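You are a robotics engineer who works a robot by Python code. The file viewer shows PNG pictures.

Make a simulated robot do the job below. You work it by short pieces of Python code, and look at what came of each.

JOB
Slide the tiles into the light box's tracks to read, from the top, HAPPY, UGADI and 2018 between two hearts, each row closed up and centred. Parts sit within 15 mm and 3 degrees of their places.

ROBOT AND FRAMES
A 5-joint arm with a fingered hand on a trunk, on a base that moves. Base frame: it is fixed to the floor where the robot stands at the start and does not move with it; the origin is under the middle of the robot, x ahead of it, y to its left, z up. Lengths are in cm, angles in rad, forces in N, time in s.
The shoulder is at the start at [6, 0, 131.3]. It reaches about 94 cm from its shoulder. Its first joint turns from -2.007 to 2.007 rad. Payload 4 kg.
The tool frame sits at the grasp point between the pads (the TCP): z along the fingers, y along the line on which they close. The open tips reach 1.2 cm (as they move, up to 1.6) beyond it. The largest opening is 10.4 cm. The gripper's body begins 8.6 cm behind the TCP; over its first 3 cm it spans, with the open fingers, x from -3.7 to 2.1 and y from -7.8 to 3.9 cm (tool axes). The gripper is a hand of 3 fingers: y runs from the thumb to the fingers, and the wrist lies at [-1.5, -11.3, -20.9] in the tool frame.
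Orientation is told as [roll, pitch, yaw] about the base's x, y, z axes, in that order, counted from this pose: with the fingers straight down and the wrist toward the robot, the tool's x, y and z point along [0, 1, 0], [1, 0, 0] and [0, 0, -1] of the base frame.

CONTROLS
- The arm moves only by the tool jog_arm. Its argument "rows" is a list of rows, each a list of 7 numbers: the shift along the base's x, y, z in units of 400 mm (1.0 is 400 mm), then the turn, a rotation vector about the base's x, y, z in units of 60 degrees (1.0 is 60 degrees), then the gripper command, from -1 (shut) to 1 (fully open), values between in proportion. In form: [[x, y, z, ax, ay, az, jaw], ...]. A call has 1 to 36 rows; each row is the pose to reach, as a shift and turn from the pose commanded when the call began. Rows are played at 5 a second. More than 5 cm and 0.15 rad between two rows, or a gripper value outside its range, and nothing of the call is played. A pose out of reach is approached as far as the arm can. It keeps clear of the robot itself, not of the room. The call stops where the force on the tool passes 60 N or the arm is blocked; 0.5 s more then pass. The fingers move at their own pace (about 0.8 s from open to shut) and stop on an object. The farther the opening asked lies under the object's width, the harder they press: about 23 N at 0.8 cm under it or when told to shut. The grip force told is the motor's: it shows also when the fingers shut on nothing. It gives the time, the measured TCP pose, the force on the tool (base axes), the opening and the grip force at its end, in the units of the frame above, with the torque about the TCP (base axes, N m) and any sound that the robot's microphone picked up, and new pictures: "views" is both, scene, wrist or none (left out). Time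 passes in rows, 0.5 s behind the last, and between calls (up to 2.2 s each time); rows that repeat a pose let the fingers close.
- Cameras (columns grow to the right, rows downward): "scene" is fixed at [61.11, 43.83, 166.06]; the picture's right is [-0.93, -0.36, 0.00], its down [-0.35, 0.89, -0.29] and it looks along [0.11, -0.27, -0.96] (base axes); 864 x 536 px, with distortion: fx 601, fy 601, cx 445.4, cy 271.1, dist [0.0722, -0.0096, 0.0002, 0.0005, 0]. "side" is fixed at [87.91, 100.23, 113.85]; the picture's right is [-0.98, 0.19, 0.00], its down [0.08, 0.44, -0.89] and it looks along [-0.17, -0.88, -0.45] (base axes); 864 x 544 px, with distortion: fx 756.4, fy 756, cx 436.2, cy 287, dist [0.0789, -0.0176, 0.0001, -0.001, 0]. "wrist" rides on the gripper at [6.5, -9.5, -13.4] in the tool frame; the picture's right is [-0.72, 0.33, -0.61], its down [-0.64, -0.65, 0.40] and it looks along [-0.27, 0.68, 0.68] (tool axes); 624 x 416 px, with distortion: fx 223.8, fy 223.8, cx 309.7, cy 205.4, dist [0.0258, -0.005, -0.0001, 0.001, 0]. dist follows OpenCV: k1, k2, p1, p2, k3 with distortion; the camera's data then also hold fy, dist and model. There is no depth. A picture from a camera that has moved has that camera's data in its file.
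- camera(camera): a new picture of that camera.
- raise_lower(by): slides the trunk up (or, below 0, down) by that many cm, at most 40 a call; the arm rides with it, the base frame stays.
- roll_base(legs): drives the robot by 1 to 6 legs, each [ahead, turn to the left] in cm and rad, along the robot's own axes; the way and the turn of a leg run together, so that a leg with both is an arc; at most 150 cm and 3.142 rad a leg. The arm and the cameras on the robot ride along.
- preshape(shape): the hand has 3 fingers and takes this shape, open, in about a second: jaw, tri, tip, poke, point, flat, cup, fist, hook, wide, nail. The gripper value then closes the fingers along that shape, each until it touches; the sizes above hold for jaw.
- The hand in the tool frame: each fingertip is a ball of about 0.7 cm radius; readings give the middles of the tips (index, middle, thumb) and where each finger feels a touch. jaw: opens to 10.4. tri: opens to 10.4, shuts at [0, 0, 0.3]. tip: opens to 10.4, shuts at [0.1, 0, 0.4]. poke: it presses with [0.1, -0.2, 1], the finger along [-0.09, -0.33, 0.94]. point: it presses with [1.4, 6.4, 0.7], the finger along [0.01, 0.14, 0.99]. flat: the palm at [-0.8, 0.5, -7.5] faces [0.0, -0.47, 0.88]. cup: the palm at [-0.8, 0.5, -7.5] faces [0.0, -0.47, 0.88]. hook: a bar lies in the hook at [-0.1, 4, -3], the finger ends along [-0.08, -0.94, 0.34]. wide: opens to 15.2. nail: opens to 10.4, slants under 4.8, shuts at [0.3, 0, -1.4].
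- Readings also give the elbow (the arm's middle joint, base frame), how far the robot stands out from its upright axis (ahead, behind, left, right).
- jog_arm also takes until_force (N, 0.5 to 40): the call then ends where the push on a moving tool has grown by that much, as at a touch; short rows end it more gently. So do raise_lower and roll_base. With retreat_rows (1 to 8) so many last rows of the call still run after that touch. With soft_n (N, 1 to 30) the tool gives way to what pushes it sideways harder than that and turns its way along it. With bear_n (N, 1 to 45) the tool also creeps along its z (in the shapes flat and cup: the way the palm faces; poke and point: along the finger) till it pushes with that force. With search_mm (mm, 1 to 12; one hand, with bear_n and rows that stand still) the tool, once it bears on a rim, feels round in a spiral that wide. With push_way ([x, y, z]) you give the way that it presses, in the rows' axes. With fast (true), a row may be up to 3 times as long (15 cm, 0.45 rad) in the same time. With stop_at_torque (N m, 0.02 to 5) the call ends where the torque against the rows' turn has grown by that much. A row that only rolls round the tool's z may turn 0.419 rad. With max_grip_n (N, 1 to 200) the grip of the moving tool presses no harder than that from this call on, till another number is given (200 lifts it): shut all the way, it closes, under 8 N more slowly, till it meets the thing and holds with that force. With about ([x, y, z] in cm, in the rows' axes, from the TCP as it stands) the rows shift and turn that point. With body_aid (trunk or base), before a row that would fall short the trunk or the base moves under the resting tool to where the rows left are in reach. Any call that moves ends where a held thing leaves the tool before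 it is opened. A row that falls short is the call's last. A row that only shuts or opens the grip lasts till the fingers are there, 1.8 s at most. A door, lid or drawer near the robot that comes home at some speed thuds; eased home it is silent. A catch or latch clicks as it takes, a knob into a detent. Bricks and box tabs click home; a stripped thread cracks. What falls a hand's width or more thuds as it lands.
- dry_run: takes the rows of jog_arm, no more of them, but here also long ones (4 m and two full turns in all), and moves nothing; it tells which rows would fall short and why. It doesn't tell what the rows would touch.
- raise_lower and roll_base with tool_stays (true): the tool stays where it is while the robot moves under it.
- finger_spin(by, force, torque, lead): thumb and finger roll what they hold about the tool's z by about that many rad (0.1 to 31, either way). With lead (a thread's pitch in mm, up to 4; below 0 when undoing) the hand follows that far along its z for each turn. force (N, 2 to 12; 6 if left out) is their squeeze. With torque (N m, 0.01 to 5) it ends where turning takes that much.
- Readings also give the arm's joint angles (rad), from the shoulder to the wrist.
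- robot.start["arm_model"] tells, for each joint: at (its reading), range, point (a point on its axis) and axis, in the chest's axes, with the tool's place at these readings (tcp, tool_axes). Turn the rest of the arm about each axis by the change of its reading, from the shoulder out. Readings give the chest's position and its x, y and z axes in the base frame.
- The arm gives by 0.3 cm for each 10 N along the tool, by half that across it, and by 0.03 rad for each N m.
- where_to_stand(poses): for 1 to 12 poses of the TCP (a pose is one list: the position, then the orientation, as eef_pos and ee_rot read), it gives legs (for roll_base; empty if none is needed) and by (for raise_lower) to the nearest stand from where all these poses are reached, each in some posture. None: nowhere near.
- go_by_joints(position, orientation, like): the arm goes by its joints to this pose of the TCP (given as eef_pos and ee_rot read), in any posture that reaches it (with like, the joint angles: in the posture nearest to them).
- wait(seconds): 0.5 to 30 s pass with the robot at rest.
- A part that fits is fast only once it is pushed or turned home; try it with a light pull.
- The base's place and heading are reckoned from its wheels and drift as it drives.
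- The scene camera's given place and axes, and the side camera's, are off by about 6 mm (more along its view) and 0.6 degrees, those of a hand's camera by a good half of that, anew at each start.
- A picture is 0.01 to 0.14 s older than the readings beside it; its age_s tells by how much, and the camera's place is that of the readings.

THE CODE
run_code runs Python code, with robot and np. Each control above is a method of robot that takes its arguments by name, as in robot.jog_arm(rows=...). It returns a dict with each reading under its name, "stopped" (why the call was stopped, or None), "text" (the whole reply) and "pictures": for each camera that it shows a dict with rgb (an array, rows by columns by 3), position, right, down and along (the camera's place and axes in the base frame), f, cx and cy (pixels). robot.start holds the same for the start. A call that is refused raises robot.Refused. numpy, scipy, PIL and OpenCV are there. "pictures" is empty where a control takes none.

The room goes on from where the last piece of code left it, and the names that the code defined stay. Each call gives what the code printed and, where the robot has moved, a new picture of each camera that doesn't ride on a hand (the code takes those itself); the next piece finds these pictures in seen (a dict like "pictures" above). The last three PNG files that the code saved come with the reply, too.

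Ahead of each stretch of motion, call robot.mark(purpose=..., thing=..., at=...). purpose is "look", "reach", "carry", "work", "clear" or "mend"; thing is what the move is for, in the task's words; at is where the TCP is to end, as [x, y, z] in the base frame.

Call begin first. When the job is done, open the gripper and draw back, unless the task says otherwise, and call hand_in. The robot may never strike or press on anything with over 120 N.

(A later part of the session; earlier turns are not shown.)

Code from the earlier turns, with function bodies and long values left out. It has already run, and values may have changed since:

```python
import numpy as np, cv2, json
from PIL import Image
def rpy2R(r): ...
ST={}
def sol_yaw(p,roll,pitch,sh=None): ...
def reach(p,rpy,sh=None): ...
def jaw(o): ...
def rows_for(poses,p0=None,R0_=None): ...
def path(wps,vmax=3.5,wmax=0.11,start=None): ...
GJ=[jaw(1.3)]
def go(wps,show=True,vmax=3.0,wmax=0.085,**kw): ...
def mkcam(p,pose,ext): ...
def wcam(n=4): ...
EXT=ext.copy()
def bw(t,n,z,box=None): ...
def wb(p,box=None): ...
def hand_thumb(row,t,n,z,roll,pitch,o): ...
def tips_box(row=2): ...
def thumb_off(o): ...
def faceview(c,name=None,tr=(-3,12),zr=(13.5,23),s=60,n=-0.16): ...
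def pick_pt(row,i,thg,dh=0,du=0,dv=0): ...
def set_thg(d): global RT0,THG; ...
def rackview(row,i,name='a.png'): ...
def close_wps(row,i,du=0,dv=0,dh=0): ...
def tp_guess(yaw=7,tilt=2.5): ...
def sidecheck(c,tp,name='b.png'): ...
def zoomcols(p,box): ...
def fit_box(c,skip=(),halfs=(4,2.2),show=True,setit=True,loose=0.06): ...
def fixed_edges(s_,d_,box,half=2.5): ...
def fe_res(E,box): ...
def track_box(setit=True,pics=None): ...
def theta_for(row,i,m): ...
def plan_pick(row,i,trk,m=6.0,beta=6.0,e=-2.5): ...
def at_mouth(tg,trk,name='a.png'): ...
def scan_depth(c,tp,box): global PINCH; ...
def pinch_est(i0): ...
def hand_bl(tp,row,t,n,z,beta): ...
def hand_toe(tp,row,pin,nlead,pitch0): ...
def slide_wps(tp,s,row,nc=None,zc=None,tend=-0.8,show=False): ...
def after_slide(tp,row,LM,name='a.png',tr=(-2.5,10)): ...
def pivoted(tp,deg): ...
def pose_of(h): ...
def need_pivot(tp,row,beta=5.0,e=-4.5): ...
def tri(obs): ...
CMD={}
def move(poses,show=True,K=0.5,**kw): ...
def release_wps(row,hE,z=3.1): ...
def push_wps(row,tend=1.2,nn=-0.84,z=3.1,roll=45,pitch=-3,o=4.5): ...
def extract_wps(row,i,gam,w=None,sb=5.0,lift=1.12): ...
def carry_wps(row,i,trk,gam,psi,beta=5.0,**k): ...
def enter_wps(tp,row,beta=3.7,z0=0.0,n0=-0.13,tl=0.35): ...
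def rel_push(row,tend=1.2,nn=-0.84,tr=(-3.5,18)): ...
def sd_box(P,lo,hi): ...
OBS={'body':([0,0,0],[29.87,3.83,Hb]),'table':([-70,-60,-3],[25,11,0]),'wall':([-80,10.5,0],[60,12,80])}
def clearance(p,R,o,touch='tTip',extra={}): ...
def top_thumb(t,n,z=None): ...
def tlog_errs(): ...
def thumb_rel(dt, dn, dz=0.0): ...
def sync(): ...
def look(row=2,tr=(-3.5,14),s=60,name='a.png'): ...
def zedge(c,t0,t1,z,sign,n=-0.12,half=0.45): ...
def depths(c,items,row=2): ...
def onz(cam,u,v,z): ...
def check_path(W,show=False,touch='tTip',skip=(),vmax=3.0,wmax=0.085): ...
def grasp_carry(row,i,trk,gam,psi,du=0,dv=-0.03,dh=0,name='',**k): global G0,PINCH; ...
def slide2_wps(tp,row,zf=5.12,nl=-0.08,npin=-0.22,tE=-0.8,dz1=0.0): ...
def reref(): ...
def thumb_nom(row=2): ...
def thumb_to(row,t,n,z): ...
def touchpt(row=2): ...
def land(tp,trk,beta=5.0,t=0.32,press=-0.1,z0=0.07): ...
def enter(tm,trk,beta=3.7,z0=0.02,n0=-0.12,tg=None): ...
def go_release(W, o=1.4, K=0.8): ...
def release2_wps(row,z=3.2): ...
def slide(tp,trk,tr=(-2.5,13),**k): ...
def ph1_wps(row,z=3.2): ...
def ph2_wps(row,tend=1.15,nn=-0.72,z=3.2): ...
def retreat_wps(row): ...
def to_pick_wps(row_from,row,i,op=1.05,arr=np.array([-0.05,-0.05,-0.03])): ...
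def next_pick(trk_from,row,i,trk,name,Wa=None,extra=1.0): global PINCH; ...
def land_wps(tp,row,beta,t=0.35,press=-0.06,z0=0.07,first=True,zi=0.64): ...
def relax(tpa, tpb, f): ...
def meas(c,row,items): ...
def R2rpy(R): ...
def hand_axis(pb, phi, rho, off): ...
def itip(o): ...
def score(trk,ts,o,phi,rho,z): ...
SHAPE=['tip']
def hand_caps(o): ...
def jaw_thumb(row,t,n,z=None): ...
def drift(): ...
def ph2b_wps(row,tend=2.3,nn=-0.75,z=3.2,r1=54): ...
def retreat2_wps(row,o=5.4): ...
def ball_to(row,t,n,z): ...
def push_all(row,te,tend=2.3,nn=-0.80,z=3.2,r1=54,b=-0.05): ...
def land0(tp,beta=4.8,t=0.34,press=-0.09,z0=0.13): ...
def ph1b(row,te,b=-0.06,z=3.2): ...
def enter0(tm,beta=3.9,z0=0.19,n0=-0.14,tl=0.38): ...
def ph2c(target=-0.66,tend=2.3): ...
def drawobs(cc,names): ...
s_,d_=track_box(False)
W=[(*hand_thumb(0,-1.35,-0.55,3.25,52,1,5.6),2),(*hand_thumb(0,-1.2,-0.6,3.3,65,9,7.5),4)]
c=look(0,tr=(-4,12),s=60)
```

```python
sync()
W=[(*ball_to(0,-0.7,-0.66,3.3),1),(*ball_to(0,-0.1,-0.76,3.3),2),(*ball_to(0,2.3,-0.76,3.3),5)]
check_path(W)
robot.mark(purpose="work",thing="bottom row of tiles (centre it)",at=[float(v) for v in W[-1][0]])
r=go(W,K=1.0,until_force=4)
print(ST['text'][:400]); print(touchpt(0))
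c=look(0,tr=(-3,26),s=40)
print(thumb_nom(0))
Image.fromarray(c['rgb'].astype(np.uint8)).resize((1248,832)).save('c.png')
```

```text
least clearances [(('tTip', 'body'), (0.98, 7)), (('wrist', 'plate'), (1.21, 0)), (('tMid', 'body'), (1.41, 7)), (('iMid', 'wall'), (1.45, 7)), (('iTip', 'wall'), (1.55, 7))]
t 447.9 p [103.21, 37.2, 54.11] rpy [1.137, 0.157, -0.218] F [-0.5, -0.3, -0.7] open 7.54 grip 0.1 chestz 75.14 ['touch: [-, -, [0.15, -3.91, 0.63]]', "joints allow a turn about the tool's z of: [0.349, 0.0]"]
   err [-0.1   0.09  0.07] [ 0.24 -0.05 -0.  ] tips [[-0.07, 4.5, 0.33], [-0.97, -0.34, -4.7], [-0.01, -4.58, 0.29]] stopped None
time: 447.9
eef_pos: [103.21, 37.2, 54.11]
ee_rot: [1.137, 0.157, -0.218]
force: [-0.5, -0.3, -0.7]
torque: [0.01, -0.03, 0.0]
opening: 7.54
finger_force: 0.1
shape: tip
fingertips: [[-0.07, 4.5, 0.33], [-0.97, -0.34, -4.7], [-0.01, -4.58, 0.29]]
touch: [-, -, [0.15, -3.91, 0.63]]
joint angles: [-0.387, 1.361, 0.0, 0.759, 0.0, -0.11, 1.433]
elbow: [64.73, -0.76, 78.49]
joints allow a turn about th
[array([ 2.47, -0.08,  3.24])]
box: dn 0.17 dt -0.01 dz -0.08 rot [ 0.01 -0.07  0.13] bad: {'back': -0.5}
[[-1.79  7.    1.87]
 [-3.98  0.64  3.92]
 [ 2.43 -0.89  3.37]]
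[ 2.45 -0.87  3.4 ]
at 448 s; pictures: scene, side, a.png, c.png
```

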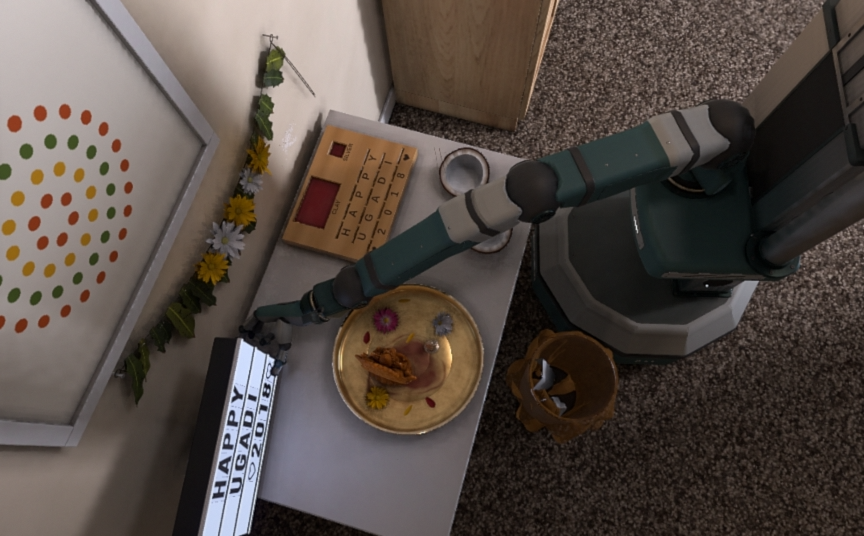

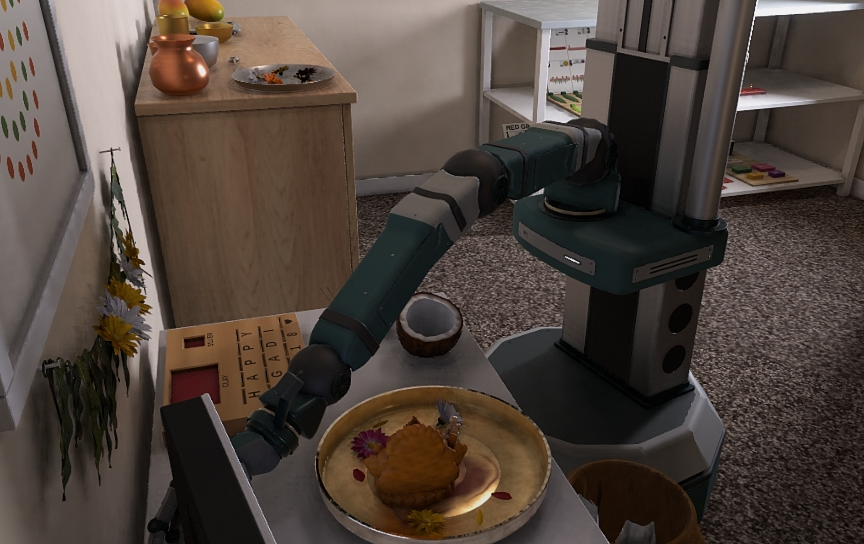

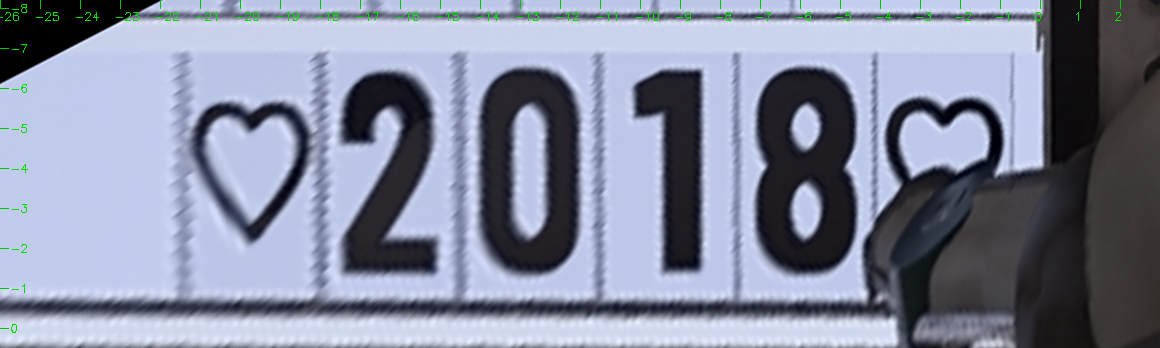

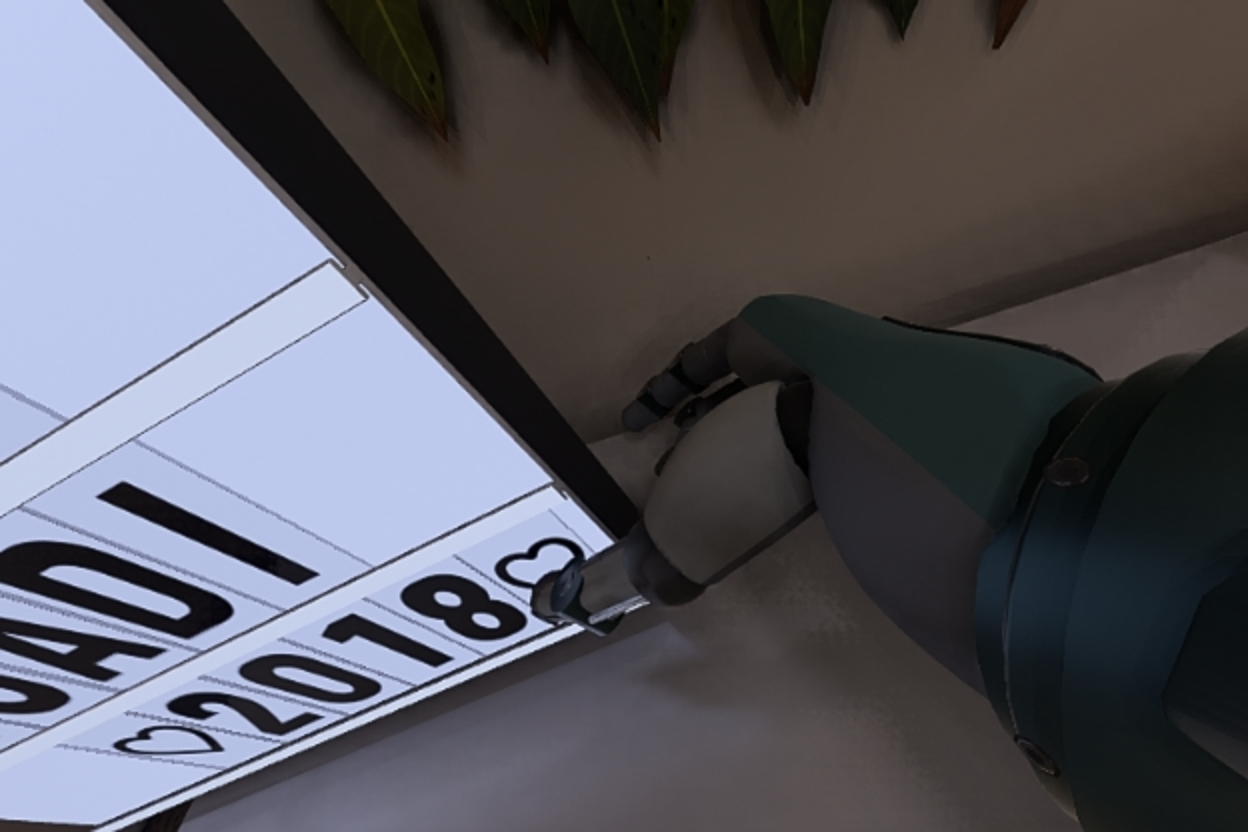

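```python
sync()
W=[(*thumb_rel(0.05,0.13,-0.03),1),(*thumb_rel(1.85,0.14,-0.05),4)]
check_path(W)
robot.mark(purpose="work",thing="bottom row of tiles (centre it)",at=[float(v) for v in W[-1][0]])
r=go(W,K=1.0,until_force=4)
print(ST['text'][:400]); print(touchpt(0))
c=look(0,tr=(-3,26),s=40)
print(thumb_nom(0))
Image.fromarray(c['rgb'].astype(np.uint8)).resize((1248,832)).save('c.png')
```

```text
least clearances [(('mTip', 'body'), (0.32, 4)), (('mMid', 'body'), (0.32, 4)), (('tTip', 'body'), (0.95, 2)), (('wrist', 'plate'), (1.31, 0)), (('iMid', 'wall'), (1.35, 4))]
t 449.5 p [103.0, 38.97, 53.99] rpy [1.137, 0.16, -0.201] F [-0.7, 0.4, 0.7] open 7.43 grip 0.0 chestz 75.14 ['touch: [-, -, [0.33, -3.94, 0.54]]', "joints allow a turn about the tool's z of: [0.349, 0.0]"]
   err [ 0.09 -0.11 -0.13] [ 0.    0.21 -0.12] tips [[-0.07, 4.5, 0.33], [-0.97, -0.34, -4.7], [-0.01, -4.51, 0.3]] stopped None
time: 449.5
eef_pos: [103.0, 38.97, 53.99]
ee_rot: [1.137, 0.16, -0.201]
force: [-0.7, 0.4, 0.7]
torque: [0.01, -0.01, 0.04]
opening: 7.43
finger_force: 0.0
shape: tip
fingertips: [[-0.07, 4.5, 0.33], [-0.97, -0.34, -4.7], [-0.01, -4.51, 0.3]]
touch: [-, -, [0.33, -3.94, 0.54]]
joint angles: [-0.405, 1.428, 0.0, 0.628, 0.0, -0.042, 1.435]
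elbow: [64.44, -0.35, 76.51]
joints allow a turn about the 
[array([4.19, 0.07, 3.31])]
box: dn 0.47 dt -0.13 dz -0.14 rot [ 0.03 -0.01  0.81] bad: {'back': -0.9, 'face2': 0.41}
[[ 0.1   6.99  1.75]
 [-2.12  0.64  3.81]
 [ 4.26 -0.86  3.25]]
[ 4.3 -0.9  3.3]
at 450 s; pictures: scene, side, a.png, c.png
```

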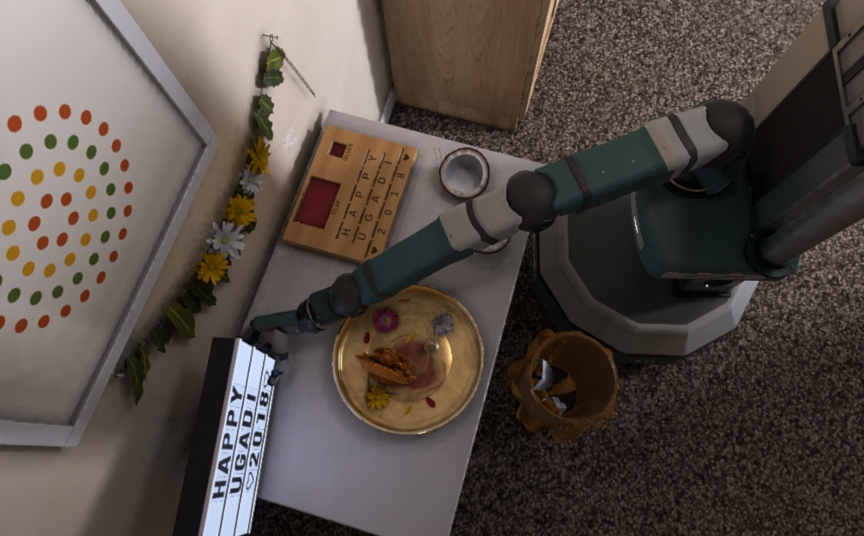

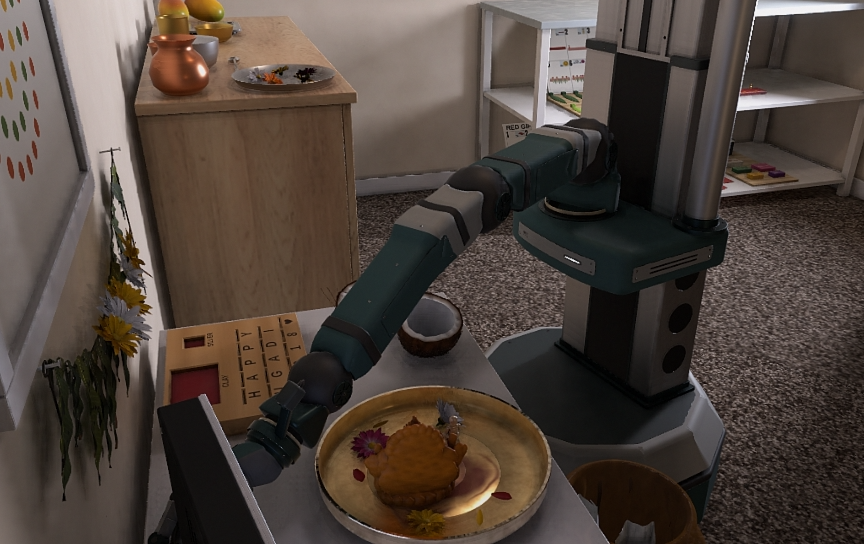

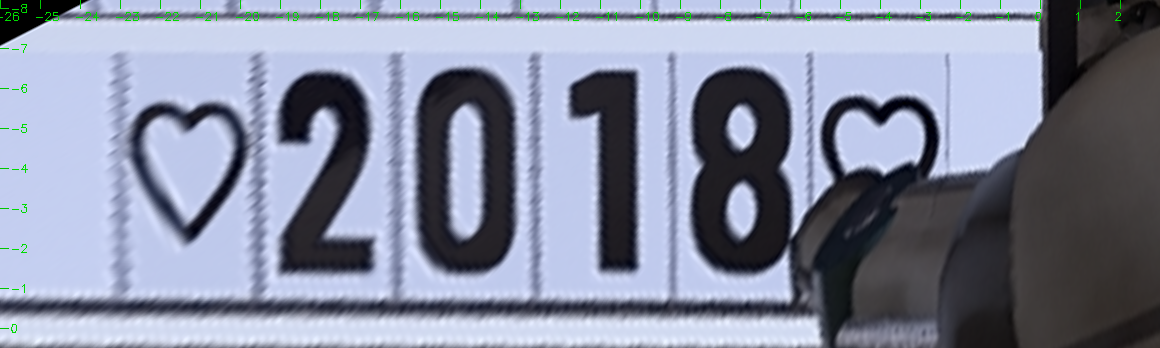

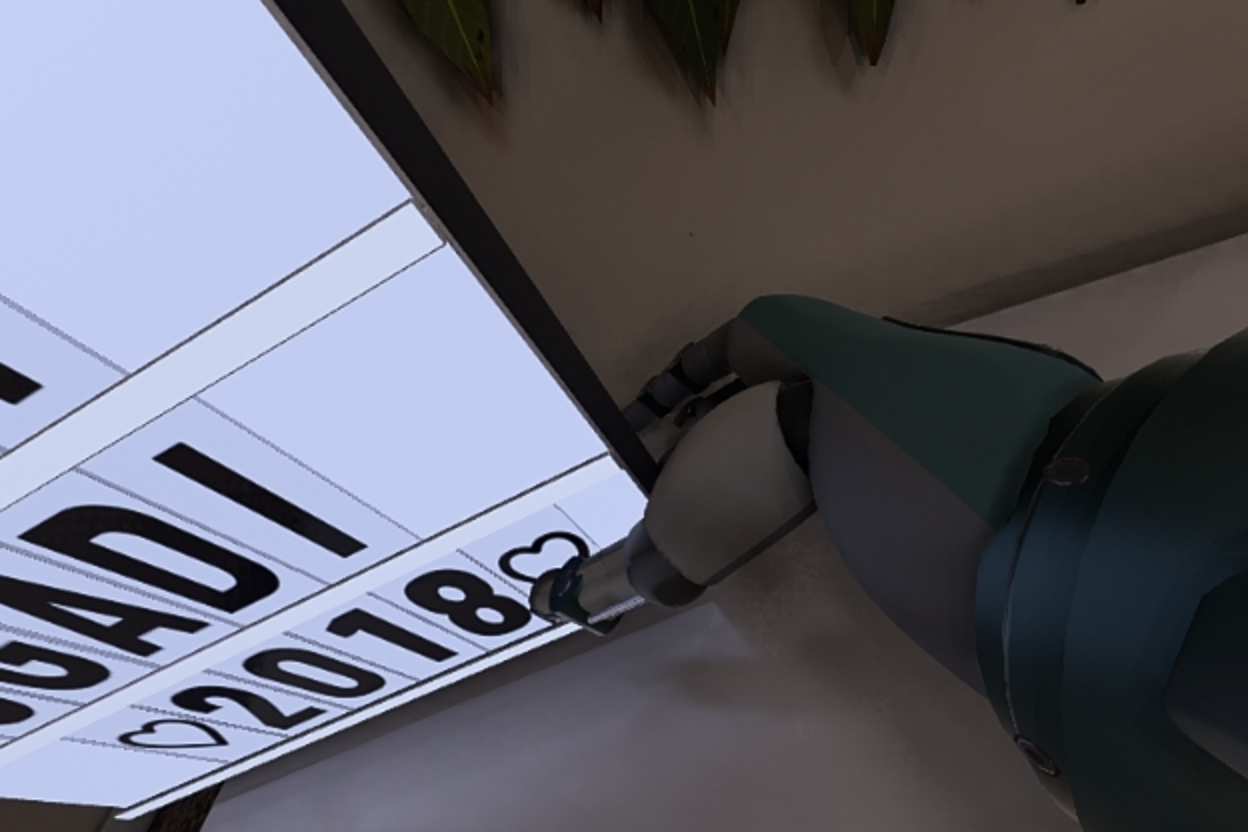

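```python
track_box(True)
c=wcam(4); fit_box(c); print(tips_box(0), thumb_nom(0))
sync()
W=[(*thumb_rel(-0.1,-0.4,0.03),1),(*thumb_rel(-2.1,-0.42,0.05),2),(*thumb_rel(-2.4,-0.08,0.05),2)]
check_path(W)
robot.mark(purpose="reach",thing="trailing edge of the last heart tile",at=[float(v) for v in W[-1][0]])
r=go(W,K=1.0)
print(ST['text'][:400]); print(touchpt(0))
track_box(True)
c=look(0,tr=(-3,26),s=40)
print(thumb_nom(0))
Image.fromarray(c['rgb'].astype(np.uint8)).resize((1248,832)).save('c.png')
```

```text
box moved: n 1.808 t 1.787 yaw 3.66 {'d_dif': -0.27}
box: dn 0.16 dt -0.11 dz -0.14 rot [ 0.03 -0.01  0.09] bad: {'back': -0.91, 'face2': 0.41}
[[ 0.1   6.99  1.75]
 [-2.12  0.64  3.81]
 [ 4.26 -0.86  3.25]] [ 4.3 -0.9  3.3]
least clearances [(('mTip', 'body'), (0.45, 0)), (('mMid', 'body'), (0.45, 0)), (('wrist', 'plate'), (1.15, 1)), (('tTip', 'body'), (1.23, 4)), (('palm', 'plate'), (1.43, 2))]
t 451.0 p [103.42, 36.62, 54.01] rpy [1.138, 0.155, -0.224] F [-0.1, -1.2, -0.2] open 7.41 grip 0.1 chestz 75.14 ["joints allow a turn about the tool's z of: [0.349, 0.0]"]
   err [-0.1   0.05  0.02] [-0.   -0.3   0.14] tips [[-0.07, 4.5, 0.33], [-0.97, -0.34, -4.7], [0.05, -4.64, 0.29]] stopped None
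time: 451.0
eef_pos: [103.42, 36.62, 54.01]
ee_rot: [1.138, 0.155, -0.224]
force: [-0.1, -1.2, -0.2]
torque: [0.01, -0.01, -0.01]
opening: 7.41
finger_force: 0.1
shape: tip
fingertips: [[-0.07, 4.5, 0.33], [-0.97, -0.34, -4.7], [0.05, -4.64, 0.29]]
joint angles: [-0.38, 1.351, 0.0, 0.784, 0.0, -0.127, 1.431]
elbow: [65.01, -0.85, 78.97]
joints allow a turn about the tool's z of: [0.349, 0.0]
trunk
None
box moved: n 1.843 t 1.785 yaw 3.75 {}
box: dn 0.06 dt 0.01 dz -0.10 rot [-0.12  0.11 -0.31] bad: {}
[[-2.46  6.83  1.81]
 [-4.58  0.42  3.82]
 [ 1.9  -1.05  3.34]]
[ 1.87 -0.99  3.31]
at 451 s; pictures: scene, side, a.png, c.png
```

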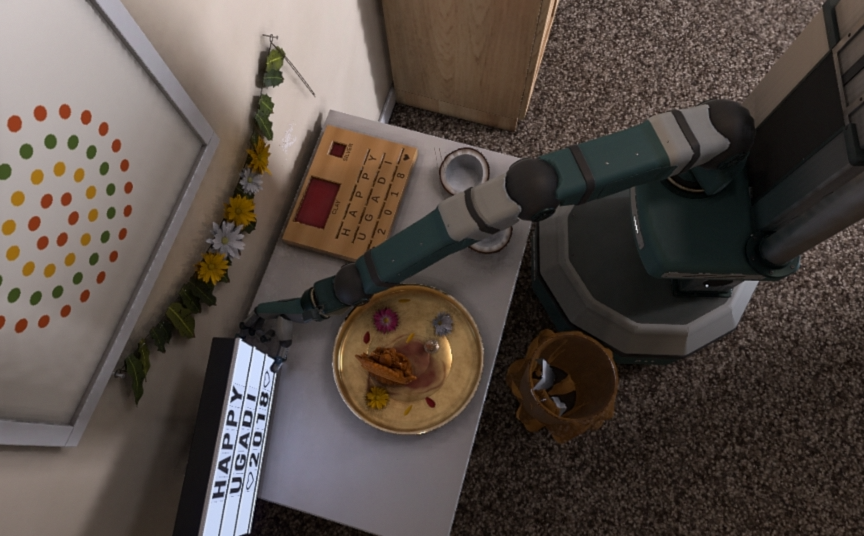

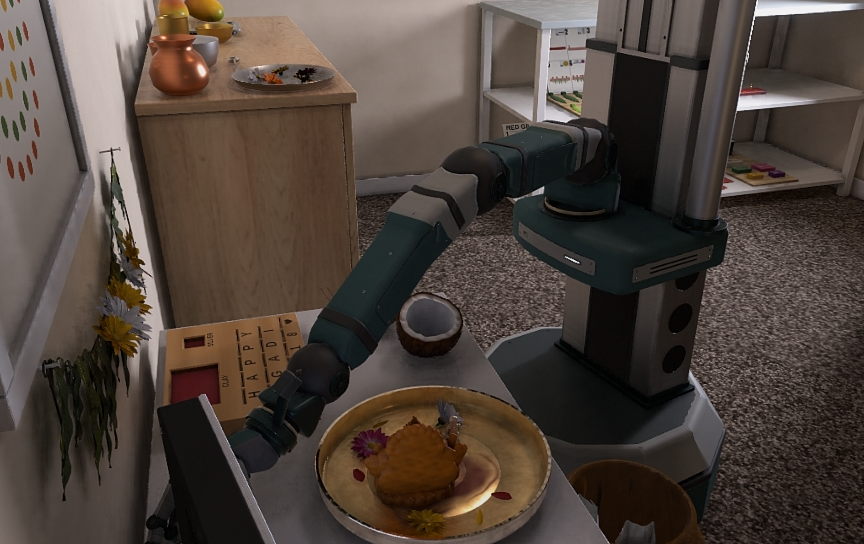

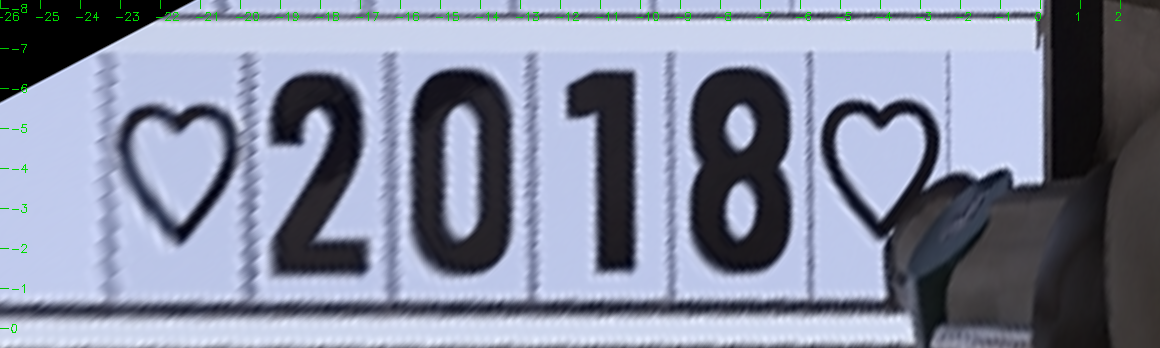

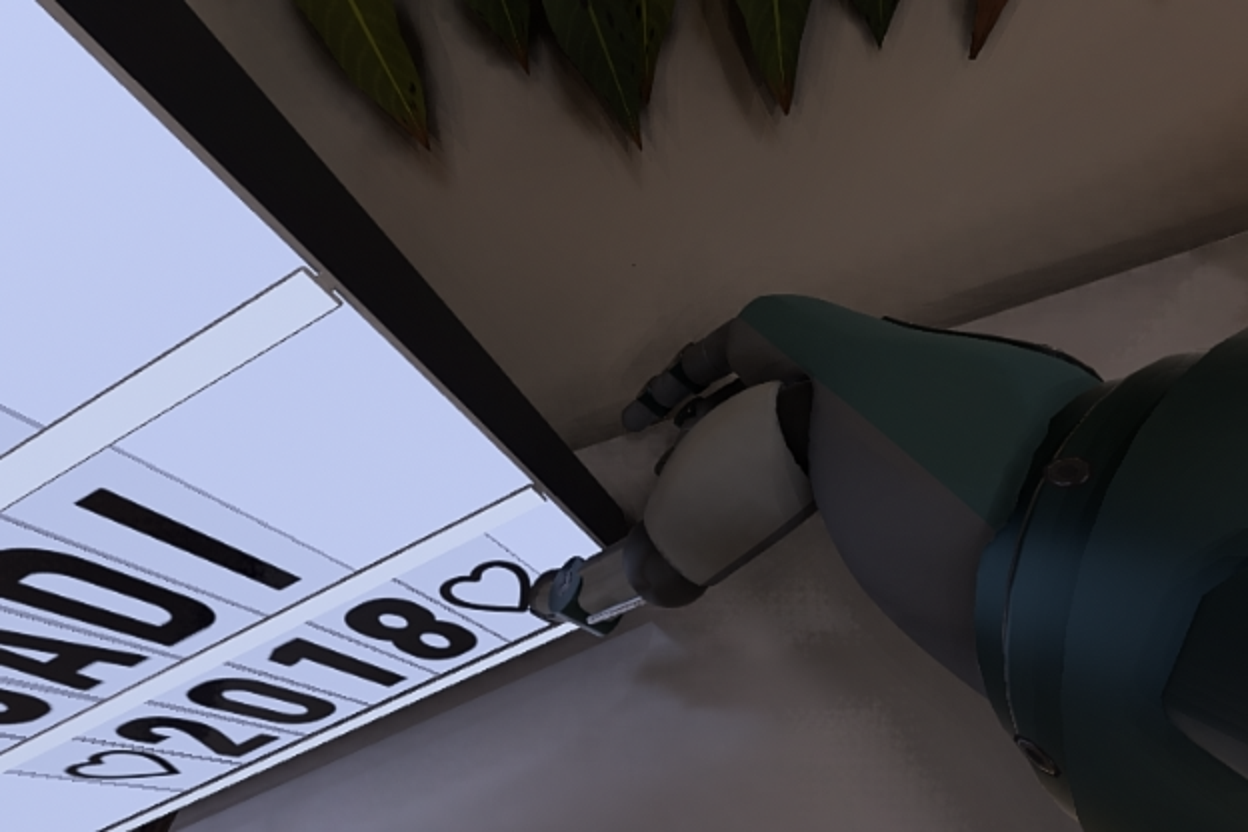

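```python
sync()
W=[(*thumb_rel(0.0,0.22,-0.03),2),(*thumb_rel(2.35,0.22,-0.03),5)]
check_path(W)
robot.mark(purpose="work",thing="bottom row of tiles (centre it)",at=[float(v) for v in W[-1][0]])
r=go(W,K=1.0,until_force=4)
print(ST['text'][:400]); print(touchpt(0))
track_box(True)
c=look(0,tr=(-2,31),s=36)
print(thumb_nom(0))
Image.fromarray(c['rgb'].astype(np.uint8)).resize((1248,832)).save('c.png')
```

```text
least clearances [(('mTip', 'body'), (0.41, 6)), (('mMid', 'body'), (0.41, 6)), (('tTip', 'body'), (1.01, 2)), (('wrist', 'plate'), (1.09, 0)), (('tMid', 'body'), (1.44, 4))]
t 453.4 p [103.12, 39.17, 53.99] rpy [1.136, 0.156, -0.201] F [-1.1, 0.3, 0.0] open 7.57 grip 0.1 chestz 75.14 ['touch: [-, -, [0.21, -4.02, 0.72]]', "joints allow a turn about the tool's z of: [0.349, 0.0]"]
   err [0.12 0.09 0.02] [-0.06  0.05 -0.05] tips [[-0.07, 4.5, 0.33], [-0.97, -0.34, -4.7], [0.06, -4.51, 0.31]] stopped None
time: 453.4
eef_pos: [103.12, 39.17, 53.99]
ee_rot: [1.136, 0.156, -0.201]
force: [-1.1, 0.3, 0.0]
torque: [0.03, 0.01, 0.02]
opening: 7.57
finger_force: 0.1
shape: tip
fingertips: [[-0.07, 4.5, 0.33], [-0.97, -0.34, -4.7], [0.06, -4.51, 0.31]]
touch: [-, -, [0.21, -4.02, 0.72]]
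joint angles: [-0.403, 1.438, 0.0, 0.606, 0.0, -0.035, 1.431]
elbow: [64.45, -0.36, 75.84]
joints allow a turn about the
[array([4.44, 0.06, 3.2 ])]
box moved: n 1.955 t 1.785 yaw 4.01 {}
box: dn 0.12 dt 0.01 dz -0.08 rot [ 0.   -0.02 -0.  ] bad: {'back': -0.92, 'face2': 0.47}
[[ 0.03  7.09  1.77]
 [-2.16  0.72  3.81]
 [ 4.26 -0.72  3.3 ]]
[ 4.27 -0.79  3.28]
at 453 s; pictures: scene, side, a.png, c.png
```

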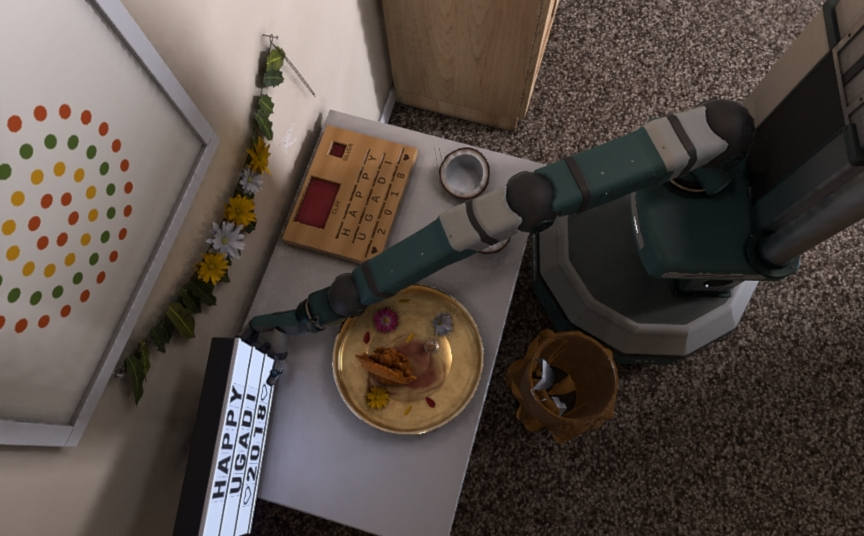

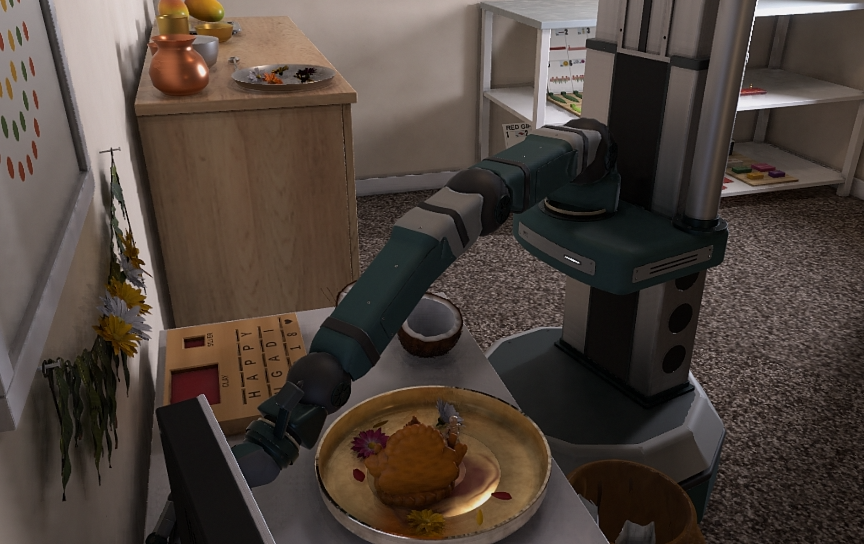

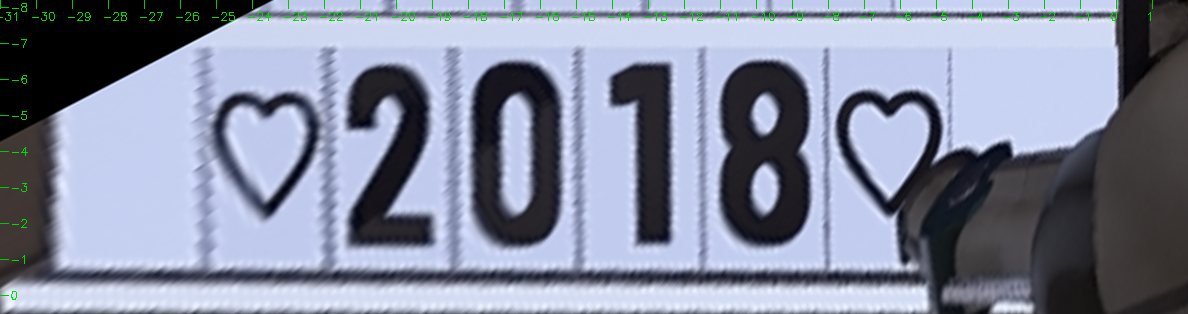

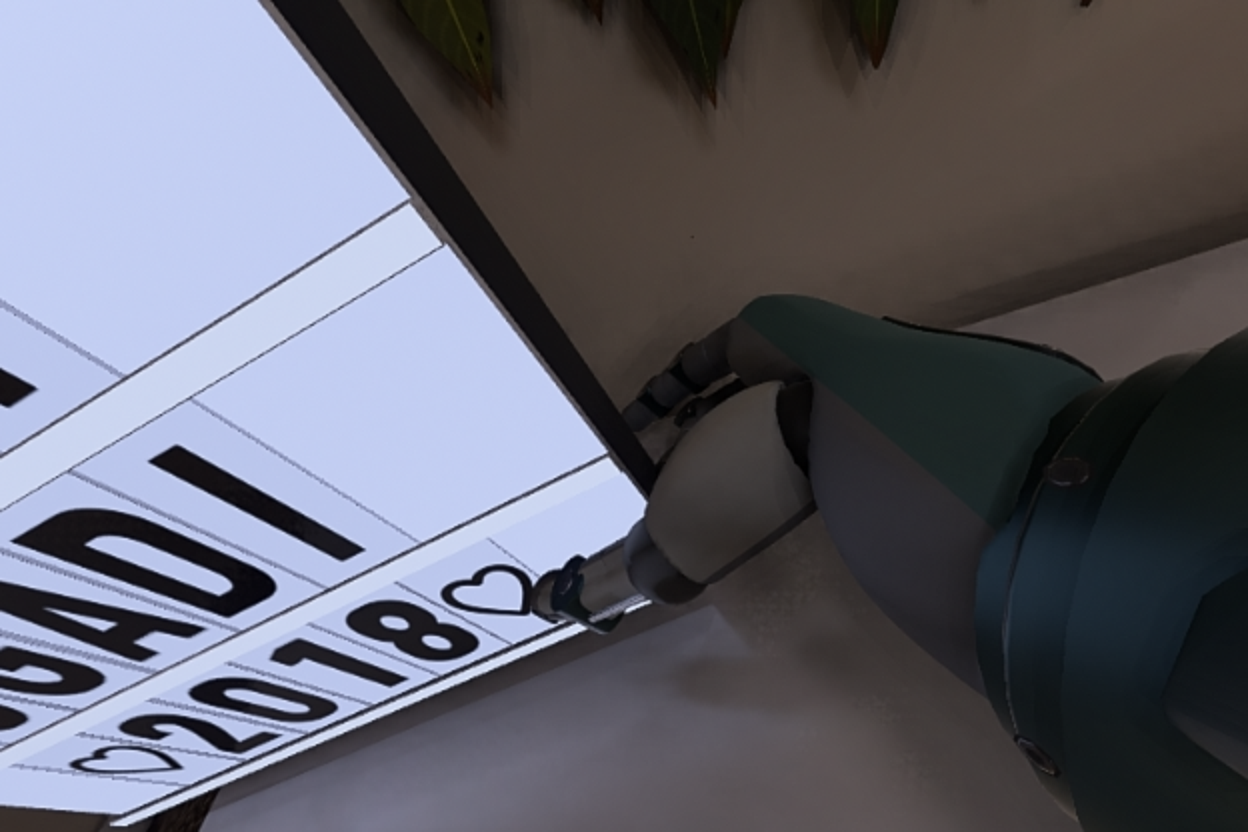

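```python
import cv2
def facepx(p,ro,pi_):
    q=sol_yaw(p,ro,pi_); cc=mkcam(dict(c),(np.array(p),rpy2R(q)),EXT)
    P=np.array([bw(t,0,z) for t in (0,29.8) for z in (0,22)])-cc['position']
    x=P@cc['right']; y=P@cc['down']; z=P@cc['along']
    return np.round(np.c_[223.8*x/z+309.7,223.8*y/z+205.4]),np.round(np.degrees(q)),round(reach(p,q),1)
for tn,ro,pi_ in [((-10,-10,24),48,-3),((-8,-12,26),40,-10),((-8,-12,26),30,-15),((-6,-14,28),40,-15),((-6,-14,28),55,-15)]:
    try: print(tn,ro,pi_,*[str(x).replace('\n','') for x in facepx(bw(*tn),np.radians(ro),np.radians(pi_))])
    except Exception as e: print(e)
sync()
W=[(*thumb_rel(-0.3,-0.4,0.05),1),(*hand_thumb(0,-2.5,-1.4,4.2,62,7,7.5),3),(bw(-8,-0.8,10.5),np.radians(54),np.radians(0),jaw(9),3),(bw(-8,-12,26),np.radians(45),np.radians(-10),1.0,7)]
check_path(W,True)
```

```text
(-10, -10, 24) 48 -3 [[263. 297.] [221. 201.] [104. 313.] [-13. 228.]] [48. -3. -6.] 53.5
(-8, -12, 26) 40 -10 [[262. 294.] [254. 196.] [113. 274.] [ 47. 173.]] [ 40. -10.   3.] 53.5
(-8, -12, 26) 30 -15 [[244. 290.] [261. 190.] [100. 238.] [ 64. 123.]] [ 30. -15.  12.] 54.4
(-6, -14, 28) 40 -15 [[275. 305.] [277. 209.] [137. 277.] [ 98. 180.]] [ 40. -15.   7.] 52.2
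(-6, -14, 28) 55 -15 [[302. 325.] [280. 226.] [161. 329.] [107. 240.]] [ 55. -15.  -1.] 49.3
0 [1.6 2.7 3.2] [ 65.   9. -12.] reach 68.0 [(('mTip', 'body'), 0.7), (('mMid', 'body'), 0.7), (('wrist', 'plate'), 1.18)]
1 [-0.1  2.6  3.4] [ 65.   9. -12.] reach 67.2 [(('wrist', 'plate'), 1.41), (('tTip', 'body'), 1.46), (('palm', 'plate'), 1.71)]
2 [-2.8  2.6  3.7] [ 63.   8. -14.] reach 66.1 [(('tTip', 'body'), 1.57), (('wrist', 'plate'), 1.94), (('iMid', 'wall'), 2.09)]
3 [-5.1  2.4  4.3] [ 62.   7. -14.] reach 64.9 [(('iMid', 'wall'), 2.37), (('iTip', 'wall'), 2.47), (('wrist', 'plate'), 2.69)]
4 [-6.4  1.6  5.7] [ 60.   5. -14.] reach 63.7 [(('iMid', 'wall'), 2.97), (('iTip', 'wall'), 3.07), (('tTip', 'rail1'), 3.69)]
5 [-7.4  0.4  8.1] [ 57.   2. -12.] reach 62.1 [(('iMid', 'wall'), 3.79), (('iTip', 'wall'), 3.89), (('iProx', 'wall'), 4.77)]
6 [-8.  -0.8 10.5] [ 54.   0. -11.] reach 60.8 [(('iMid', 'wall'), 4.7), (('iTip', 'wall'), 4.8), (('iProx', 'wall'), 5.73)]
7 [-8.3 -2.2 12.9] [52. -2. -9.] reach 59.4 [(('iProx', 'flowers'), 4.52), (('iMid', 'flowers'), 4.57), (('iTip', 'flowers'), 5.81)]
8 [-8.4 -4.2 15.8] [50. -4. -7.] reach 57.7 [(('iMid', 'flowers'), 3.74), (('iProx', 'flowers'), 3.86), (('iTip', 'flowers'), 3.94)]
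9 [-8.4 -6.3 18.7] [49. -6. -5.] reach 56.0 [(('iMid', 'flowers'), 4.41), (('iTip', 'flowers'), 4.51), (('iProx', 'flowers'), 5.54)]
10 [-8.3 -8.4 21.5] [47. -7. -3.] reach 54.6 [(('iMid', 'flowers'), 6.36), (('iTip', 'flowers'), 6.44), (('iProx', 'flowers'), 7.52)]
11 [ -8.2 -10.2  23.8] [46. -9. -1.] reach 53.4 [(('iMid', 'flowers'), 8.07), (('iTip', 'flowers'), 8.15), (('iTip', 'body'), 9.0)]
12 [ -8.1 -11.5  25.4] [ 45. -10.  -0.] reach 52.7 [(('iTip', 'body'), 9.0), (('iTip', 'table'), 9.0), (('iTip', 'wall'), 9.0)]
13 [ -8. -12.  26.] [ 45. -10.   0.] reach 52.4 [(('iTip', 'body'), 9.0), (('iTip', 'table'), 9.0), (('iTip', 'wall'), 9.0)]
least clearances [(('mTip', 'body'), (0.7, 0)), (('mMid', 'body'), (0.7, 0)), (('wrist', 'plate'), (1.18, 0)), (('tTip', 'body'), (1.43, 0)), (('palm', 'plate'), (1.54, 0))]
at 453 s; pictures: none, as the robot has not moved
```

```python
sync()
P=path(W,3.0,0.085); rows=rows_for(P,CMD['p'],CMD['R'])
dr=robot.dry_run(rows=rows); print(dr['text'])
ok=('short' not in dr['text'].lower()) or ('no row' in dr['text'].lower()) or ('none' in dr['text'].lower())
print(ok)
if ok:
    robot.mark(purpose="clear",thing="light box",at=[float(v) for v in W[-1][0]])
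    r=go(W,K=1.0)
    print(ST['text'])
    s_,d_=track_box(True)
    c=wcam(6); fit_box(c)
    faceview(c,'a.png',tr=(-2,32),zr=(-1,23),s=34,n=-0.12)
    faceview(s_,'b.png',tr=(-2,32),zr=(-1,23),s=34,n=-0.12)
    Image.fromarray(c['rgb'].astype(np.uint8)).resize((1248,832),Image.BICUBIC).save('c.png')
```

```text
every row is in reach
fingertips at the last pose, as now bent (base frame): [[96.0, 25.6, 77.3], [90.8, 21.3, 79.4], [87.1, 25.4, 75.8]]
True
t 456.8 p [91.7, 25.21, 76.68] rpy [0.789, -0.174, 0.003] F [0.0, -0.1, 0.1] open 9.49 grip 0.1 chestz 75.14 ["joints allow a turn about the tool's z of: [0.0, 0.0]"]
   err [ 0.18 -0.04 -0.09] [ 0.29  0.01 -0.19] tips [[0.03, 5.82, 0.27], [-0.97, -0.34, -4.7], [-0.07, -5.89, 0.18]] stopped None
time: 456.8
eef_pos: [91.7, 25.21, 76.68]
ee_rot: [0.789, -0.174, 0.003]
force: [0.0, -0.1, 0.1]
torque: [0.0, 0.01, 0.04]
opening: 9.49
finger_force: 0.1
shape: tip
fingertips: [[0.03, 5.82, 0.27], [-0.97, -0.34, -4.7], [-0.07, -5.89, 0.18]]
joint angles: [-0.367, 0.469, 0.0, 1.655, 0.0, -0.089, 0.901]
elbow: [53.39, -10.83, 103.81]
joints allow a turn about the tool's z of: [0.0, 0.0]
trunk travel left (down, up): [-26.5, 72.5]
robot x, y, heading: [33.27, -24.75, 0.323]
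stands out: [77.9, 28.6, 32.6, 32.6]
chest position: [33.36, -24.92, 75.14]
chest axes: [[0.9479, 0.3187, -0.0001], [-0.3187, 0.9479, -0.0002], [0.0, 0.0002, 1.0]]
box moved: n 1.954 t 1.784 yaw 4.01 {}
box: dn 0.05 dt -0.15 dz 0.00 rot [ 0.06 -0.15  0.02] bad: {'top': -0.47, 'topdif': 0.61}
at 458 s; pictures: scene, side, a.png, b.png, c.png
```

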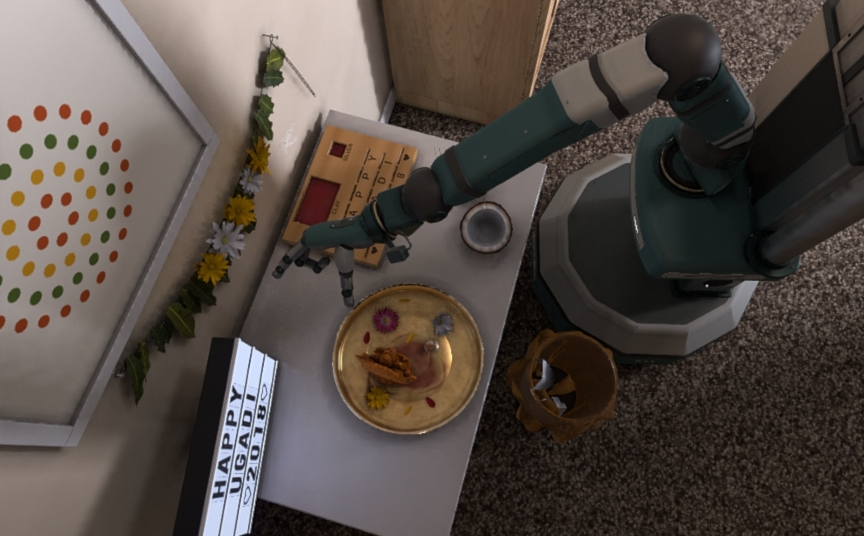

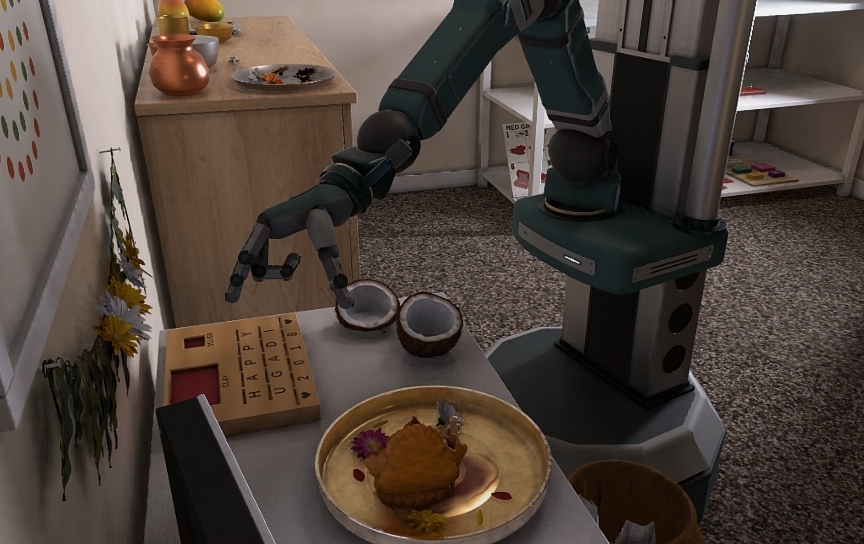

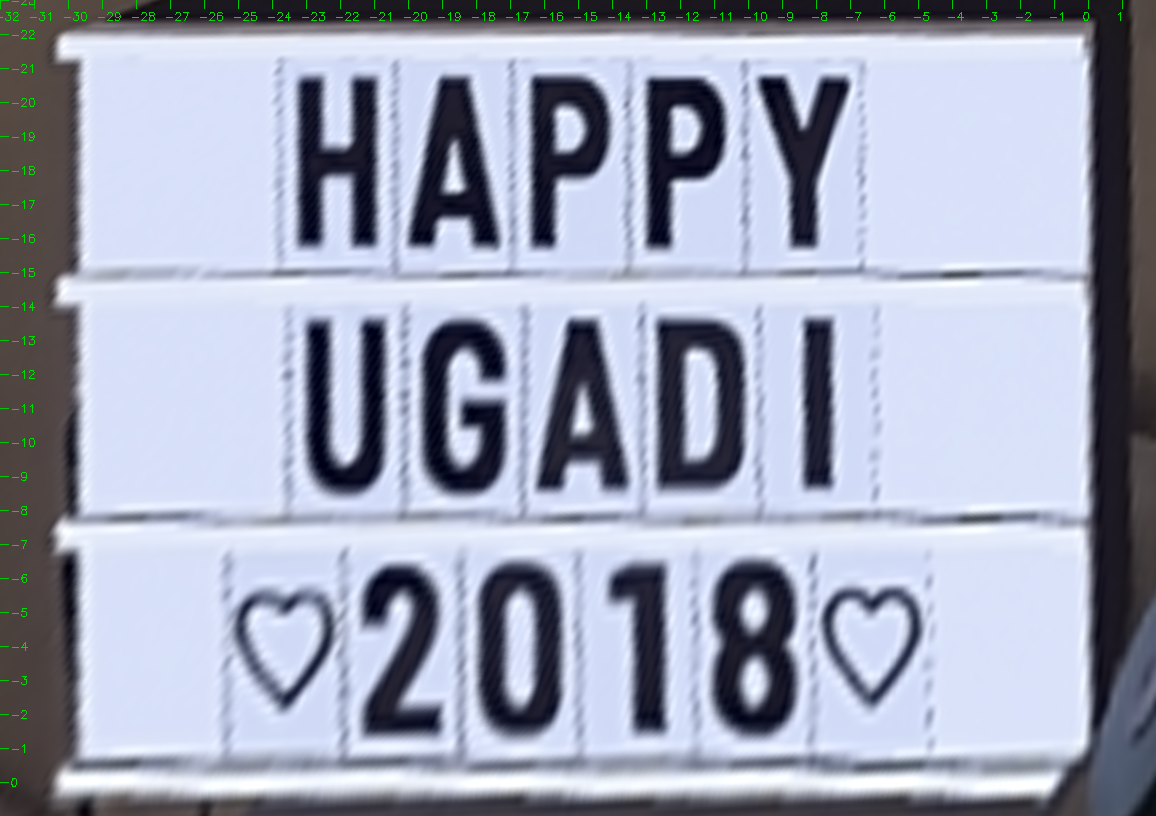

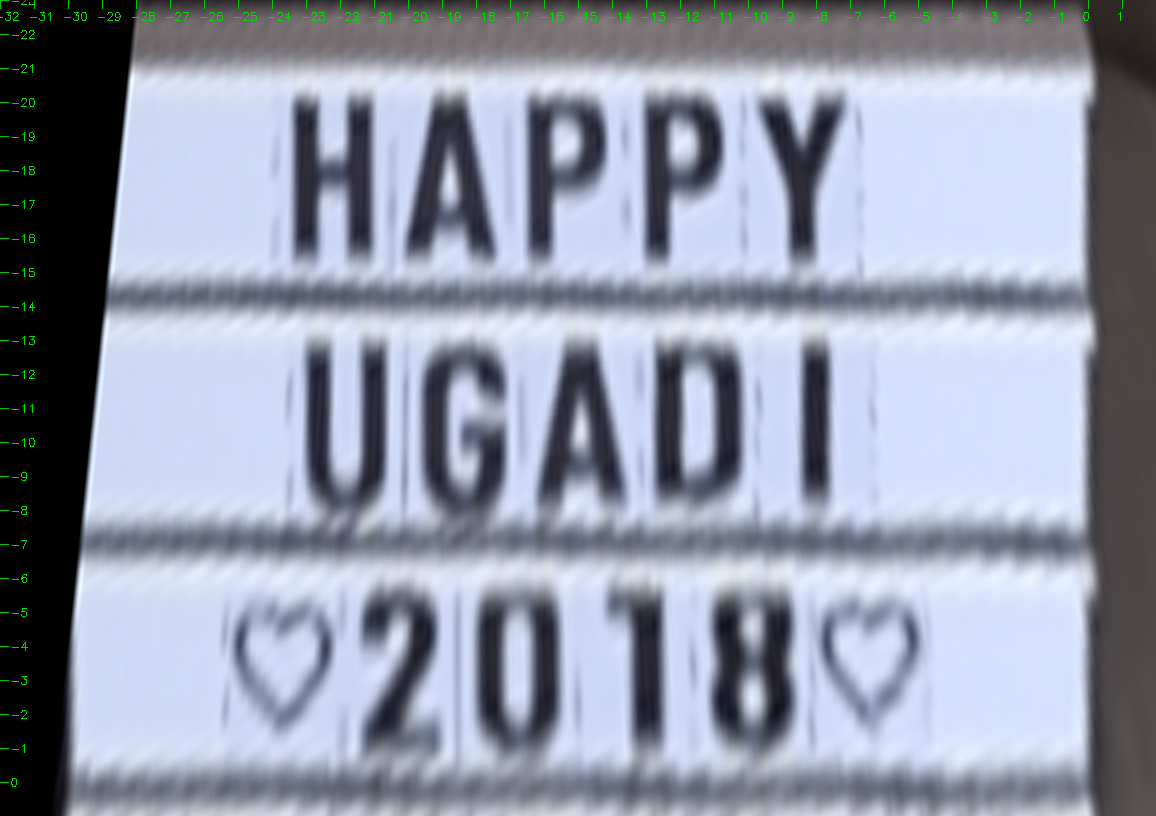

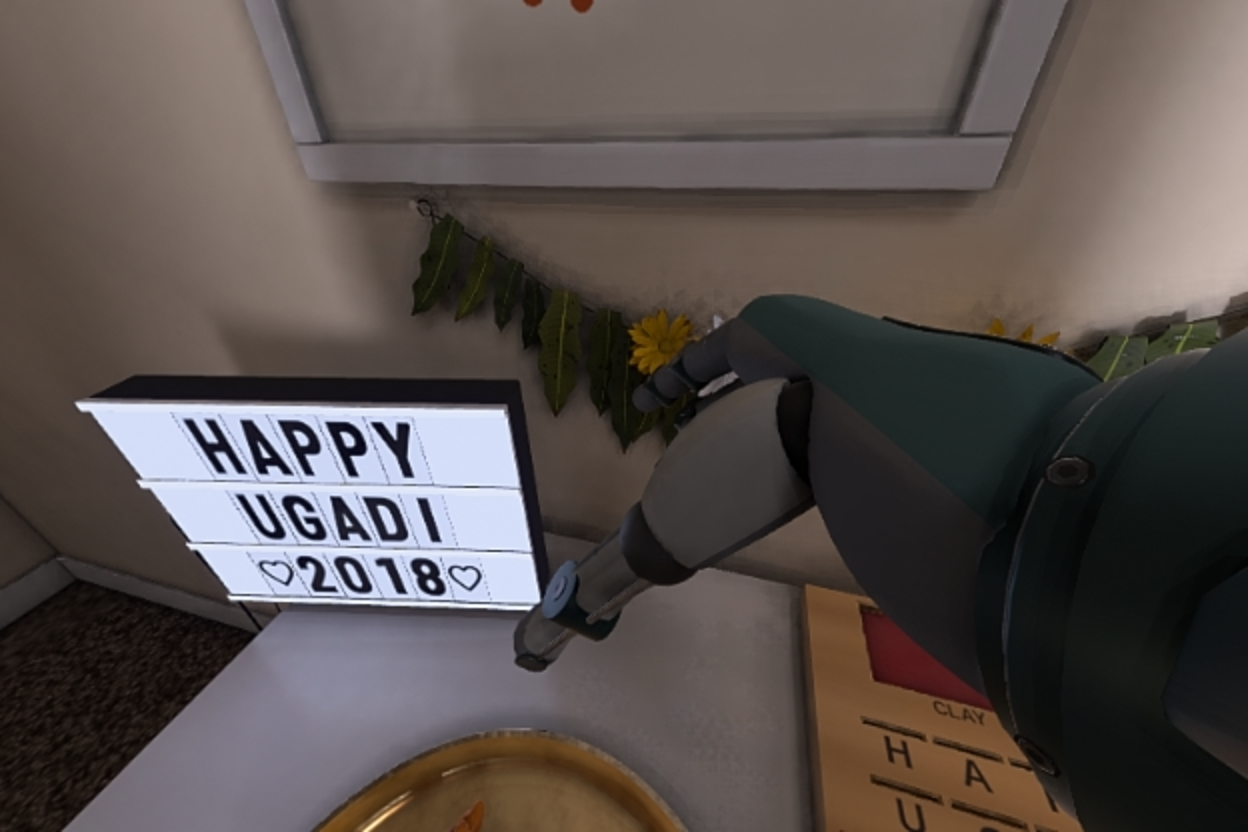

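Request:
hand_in()

```text
Handed in.
```

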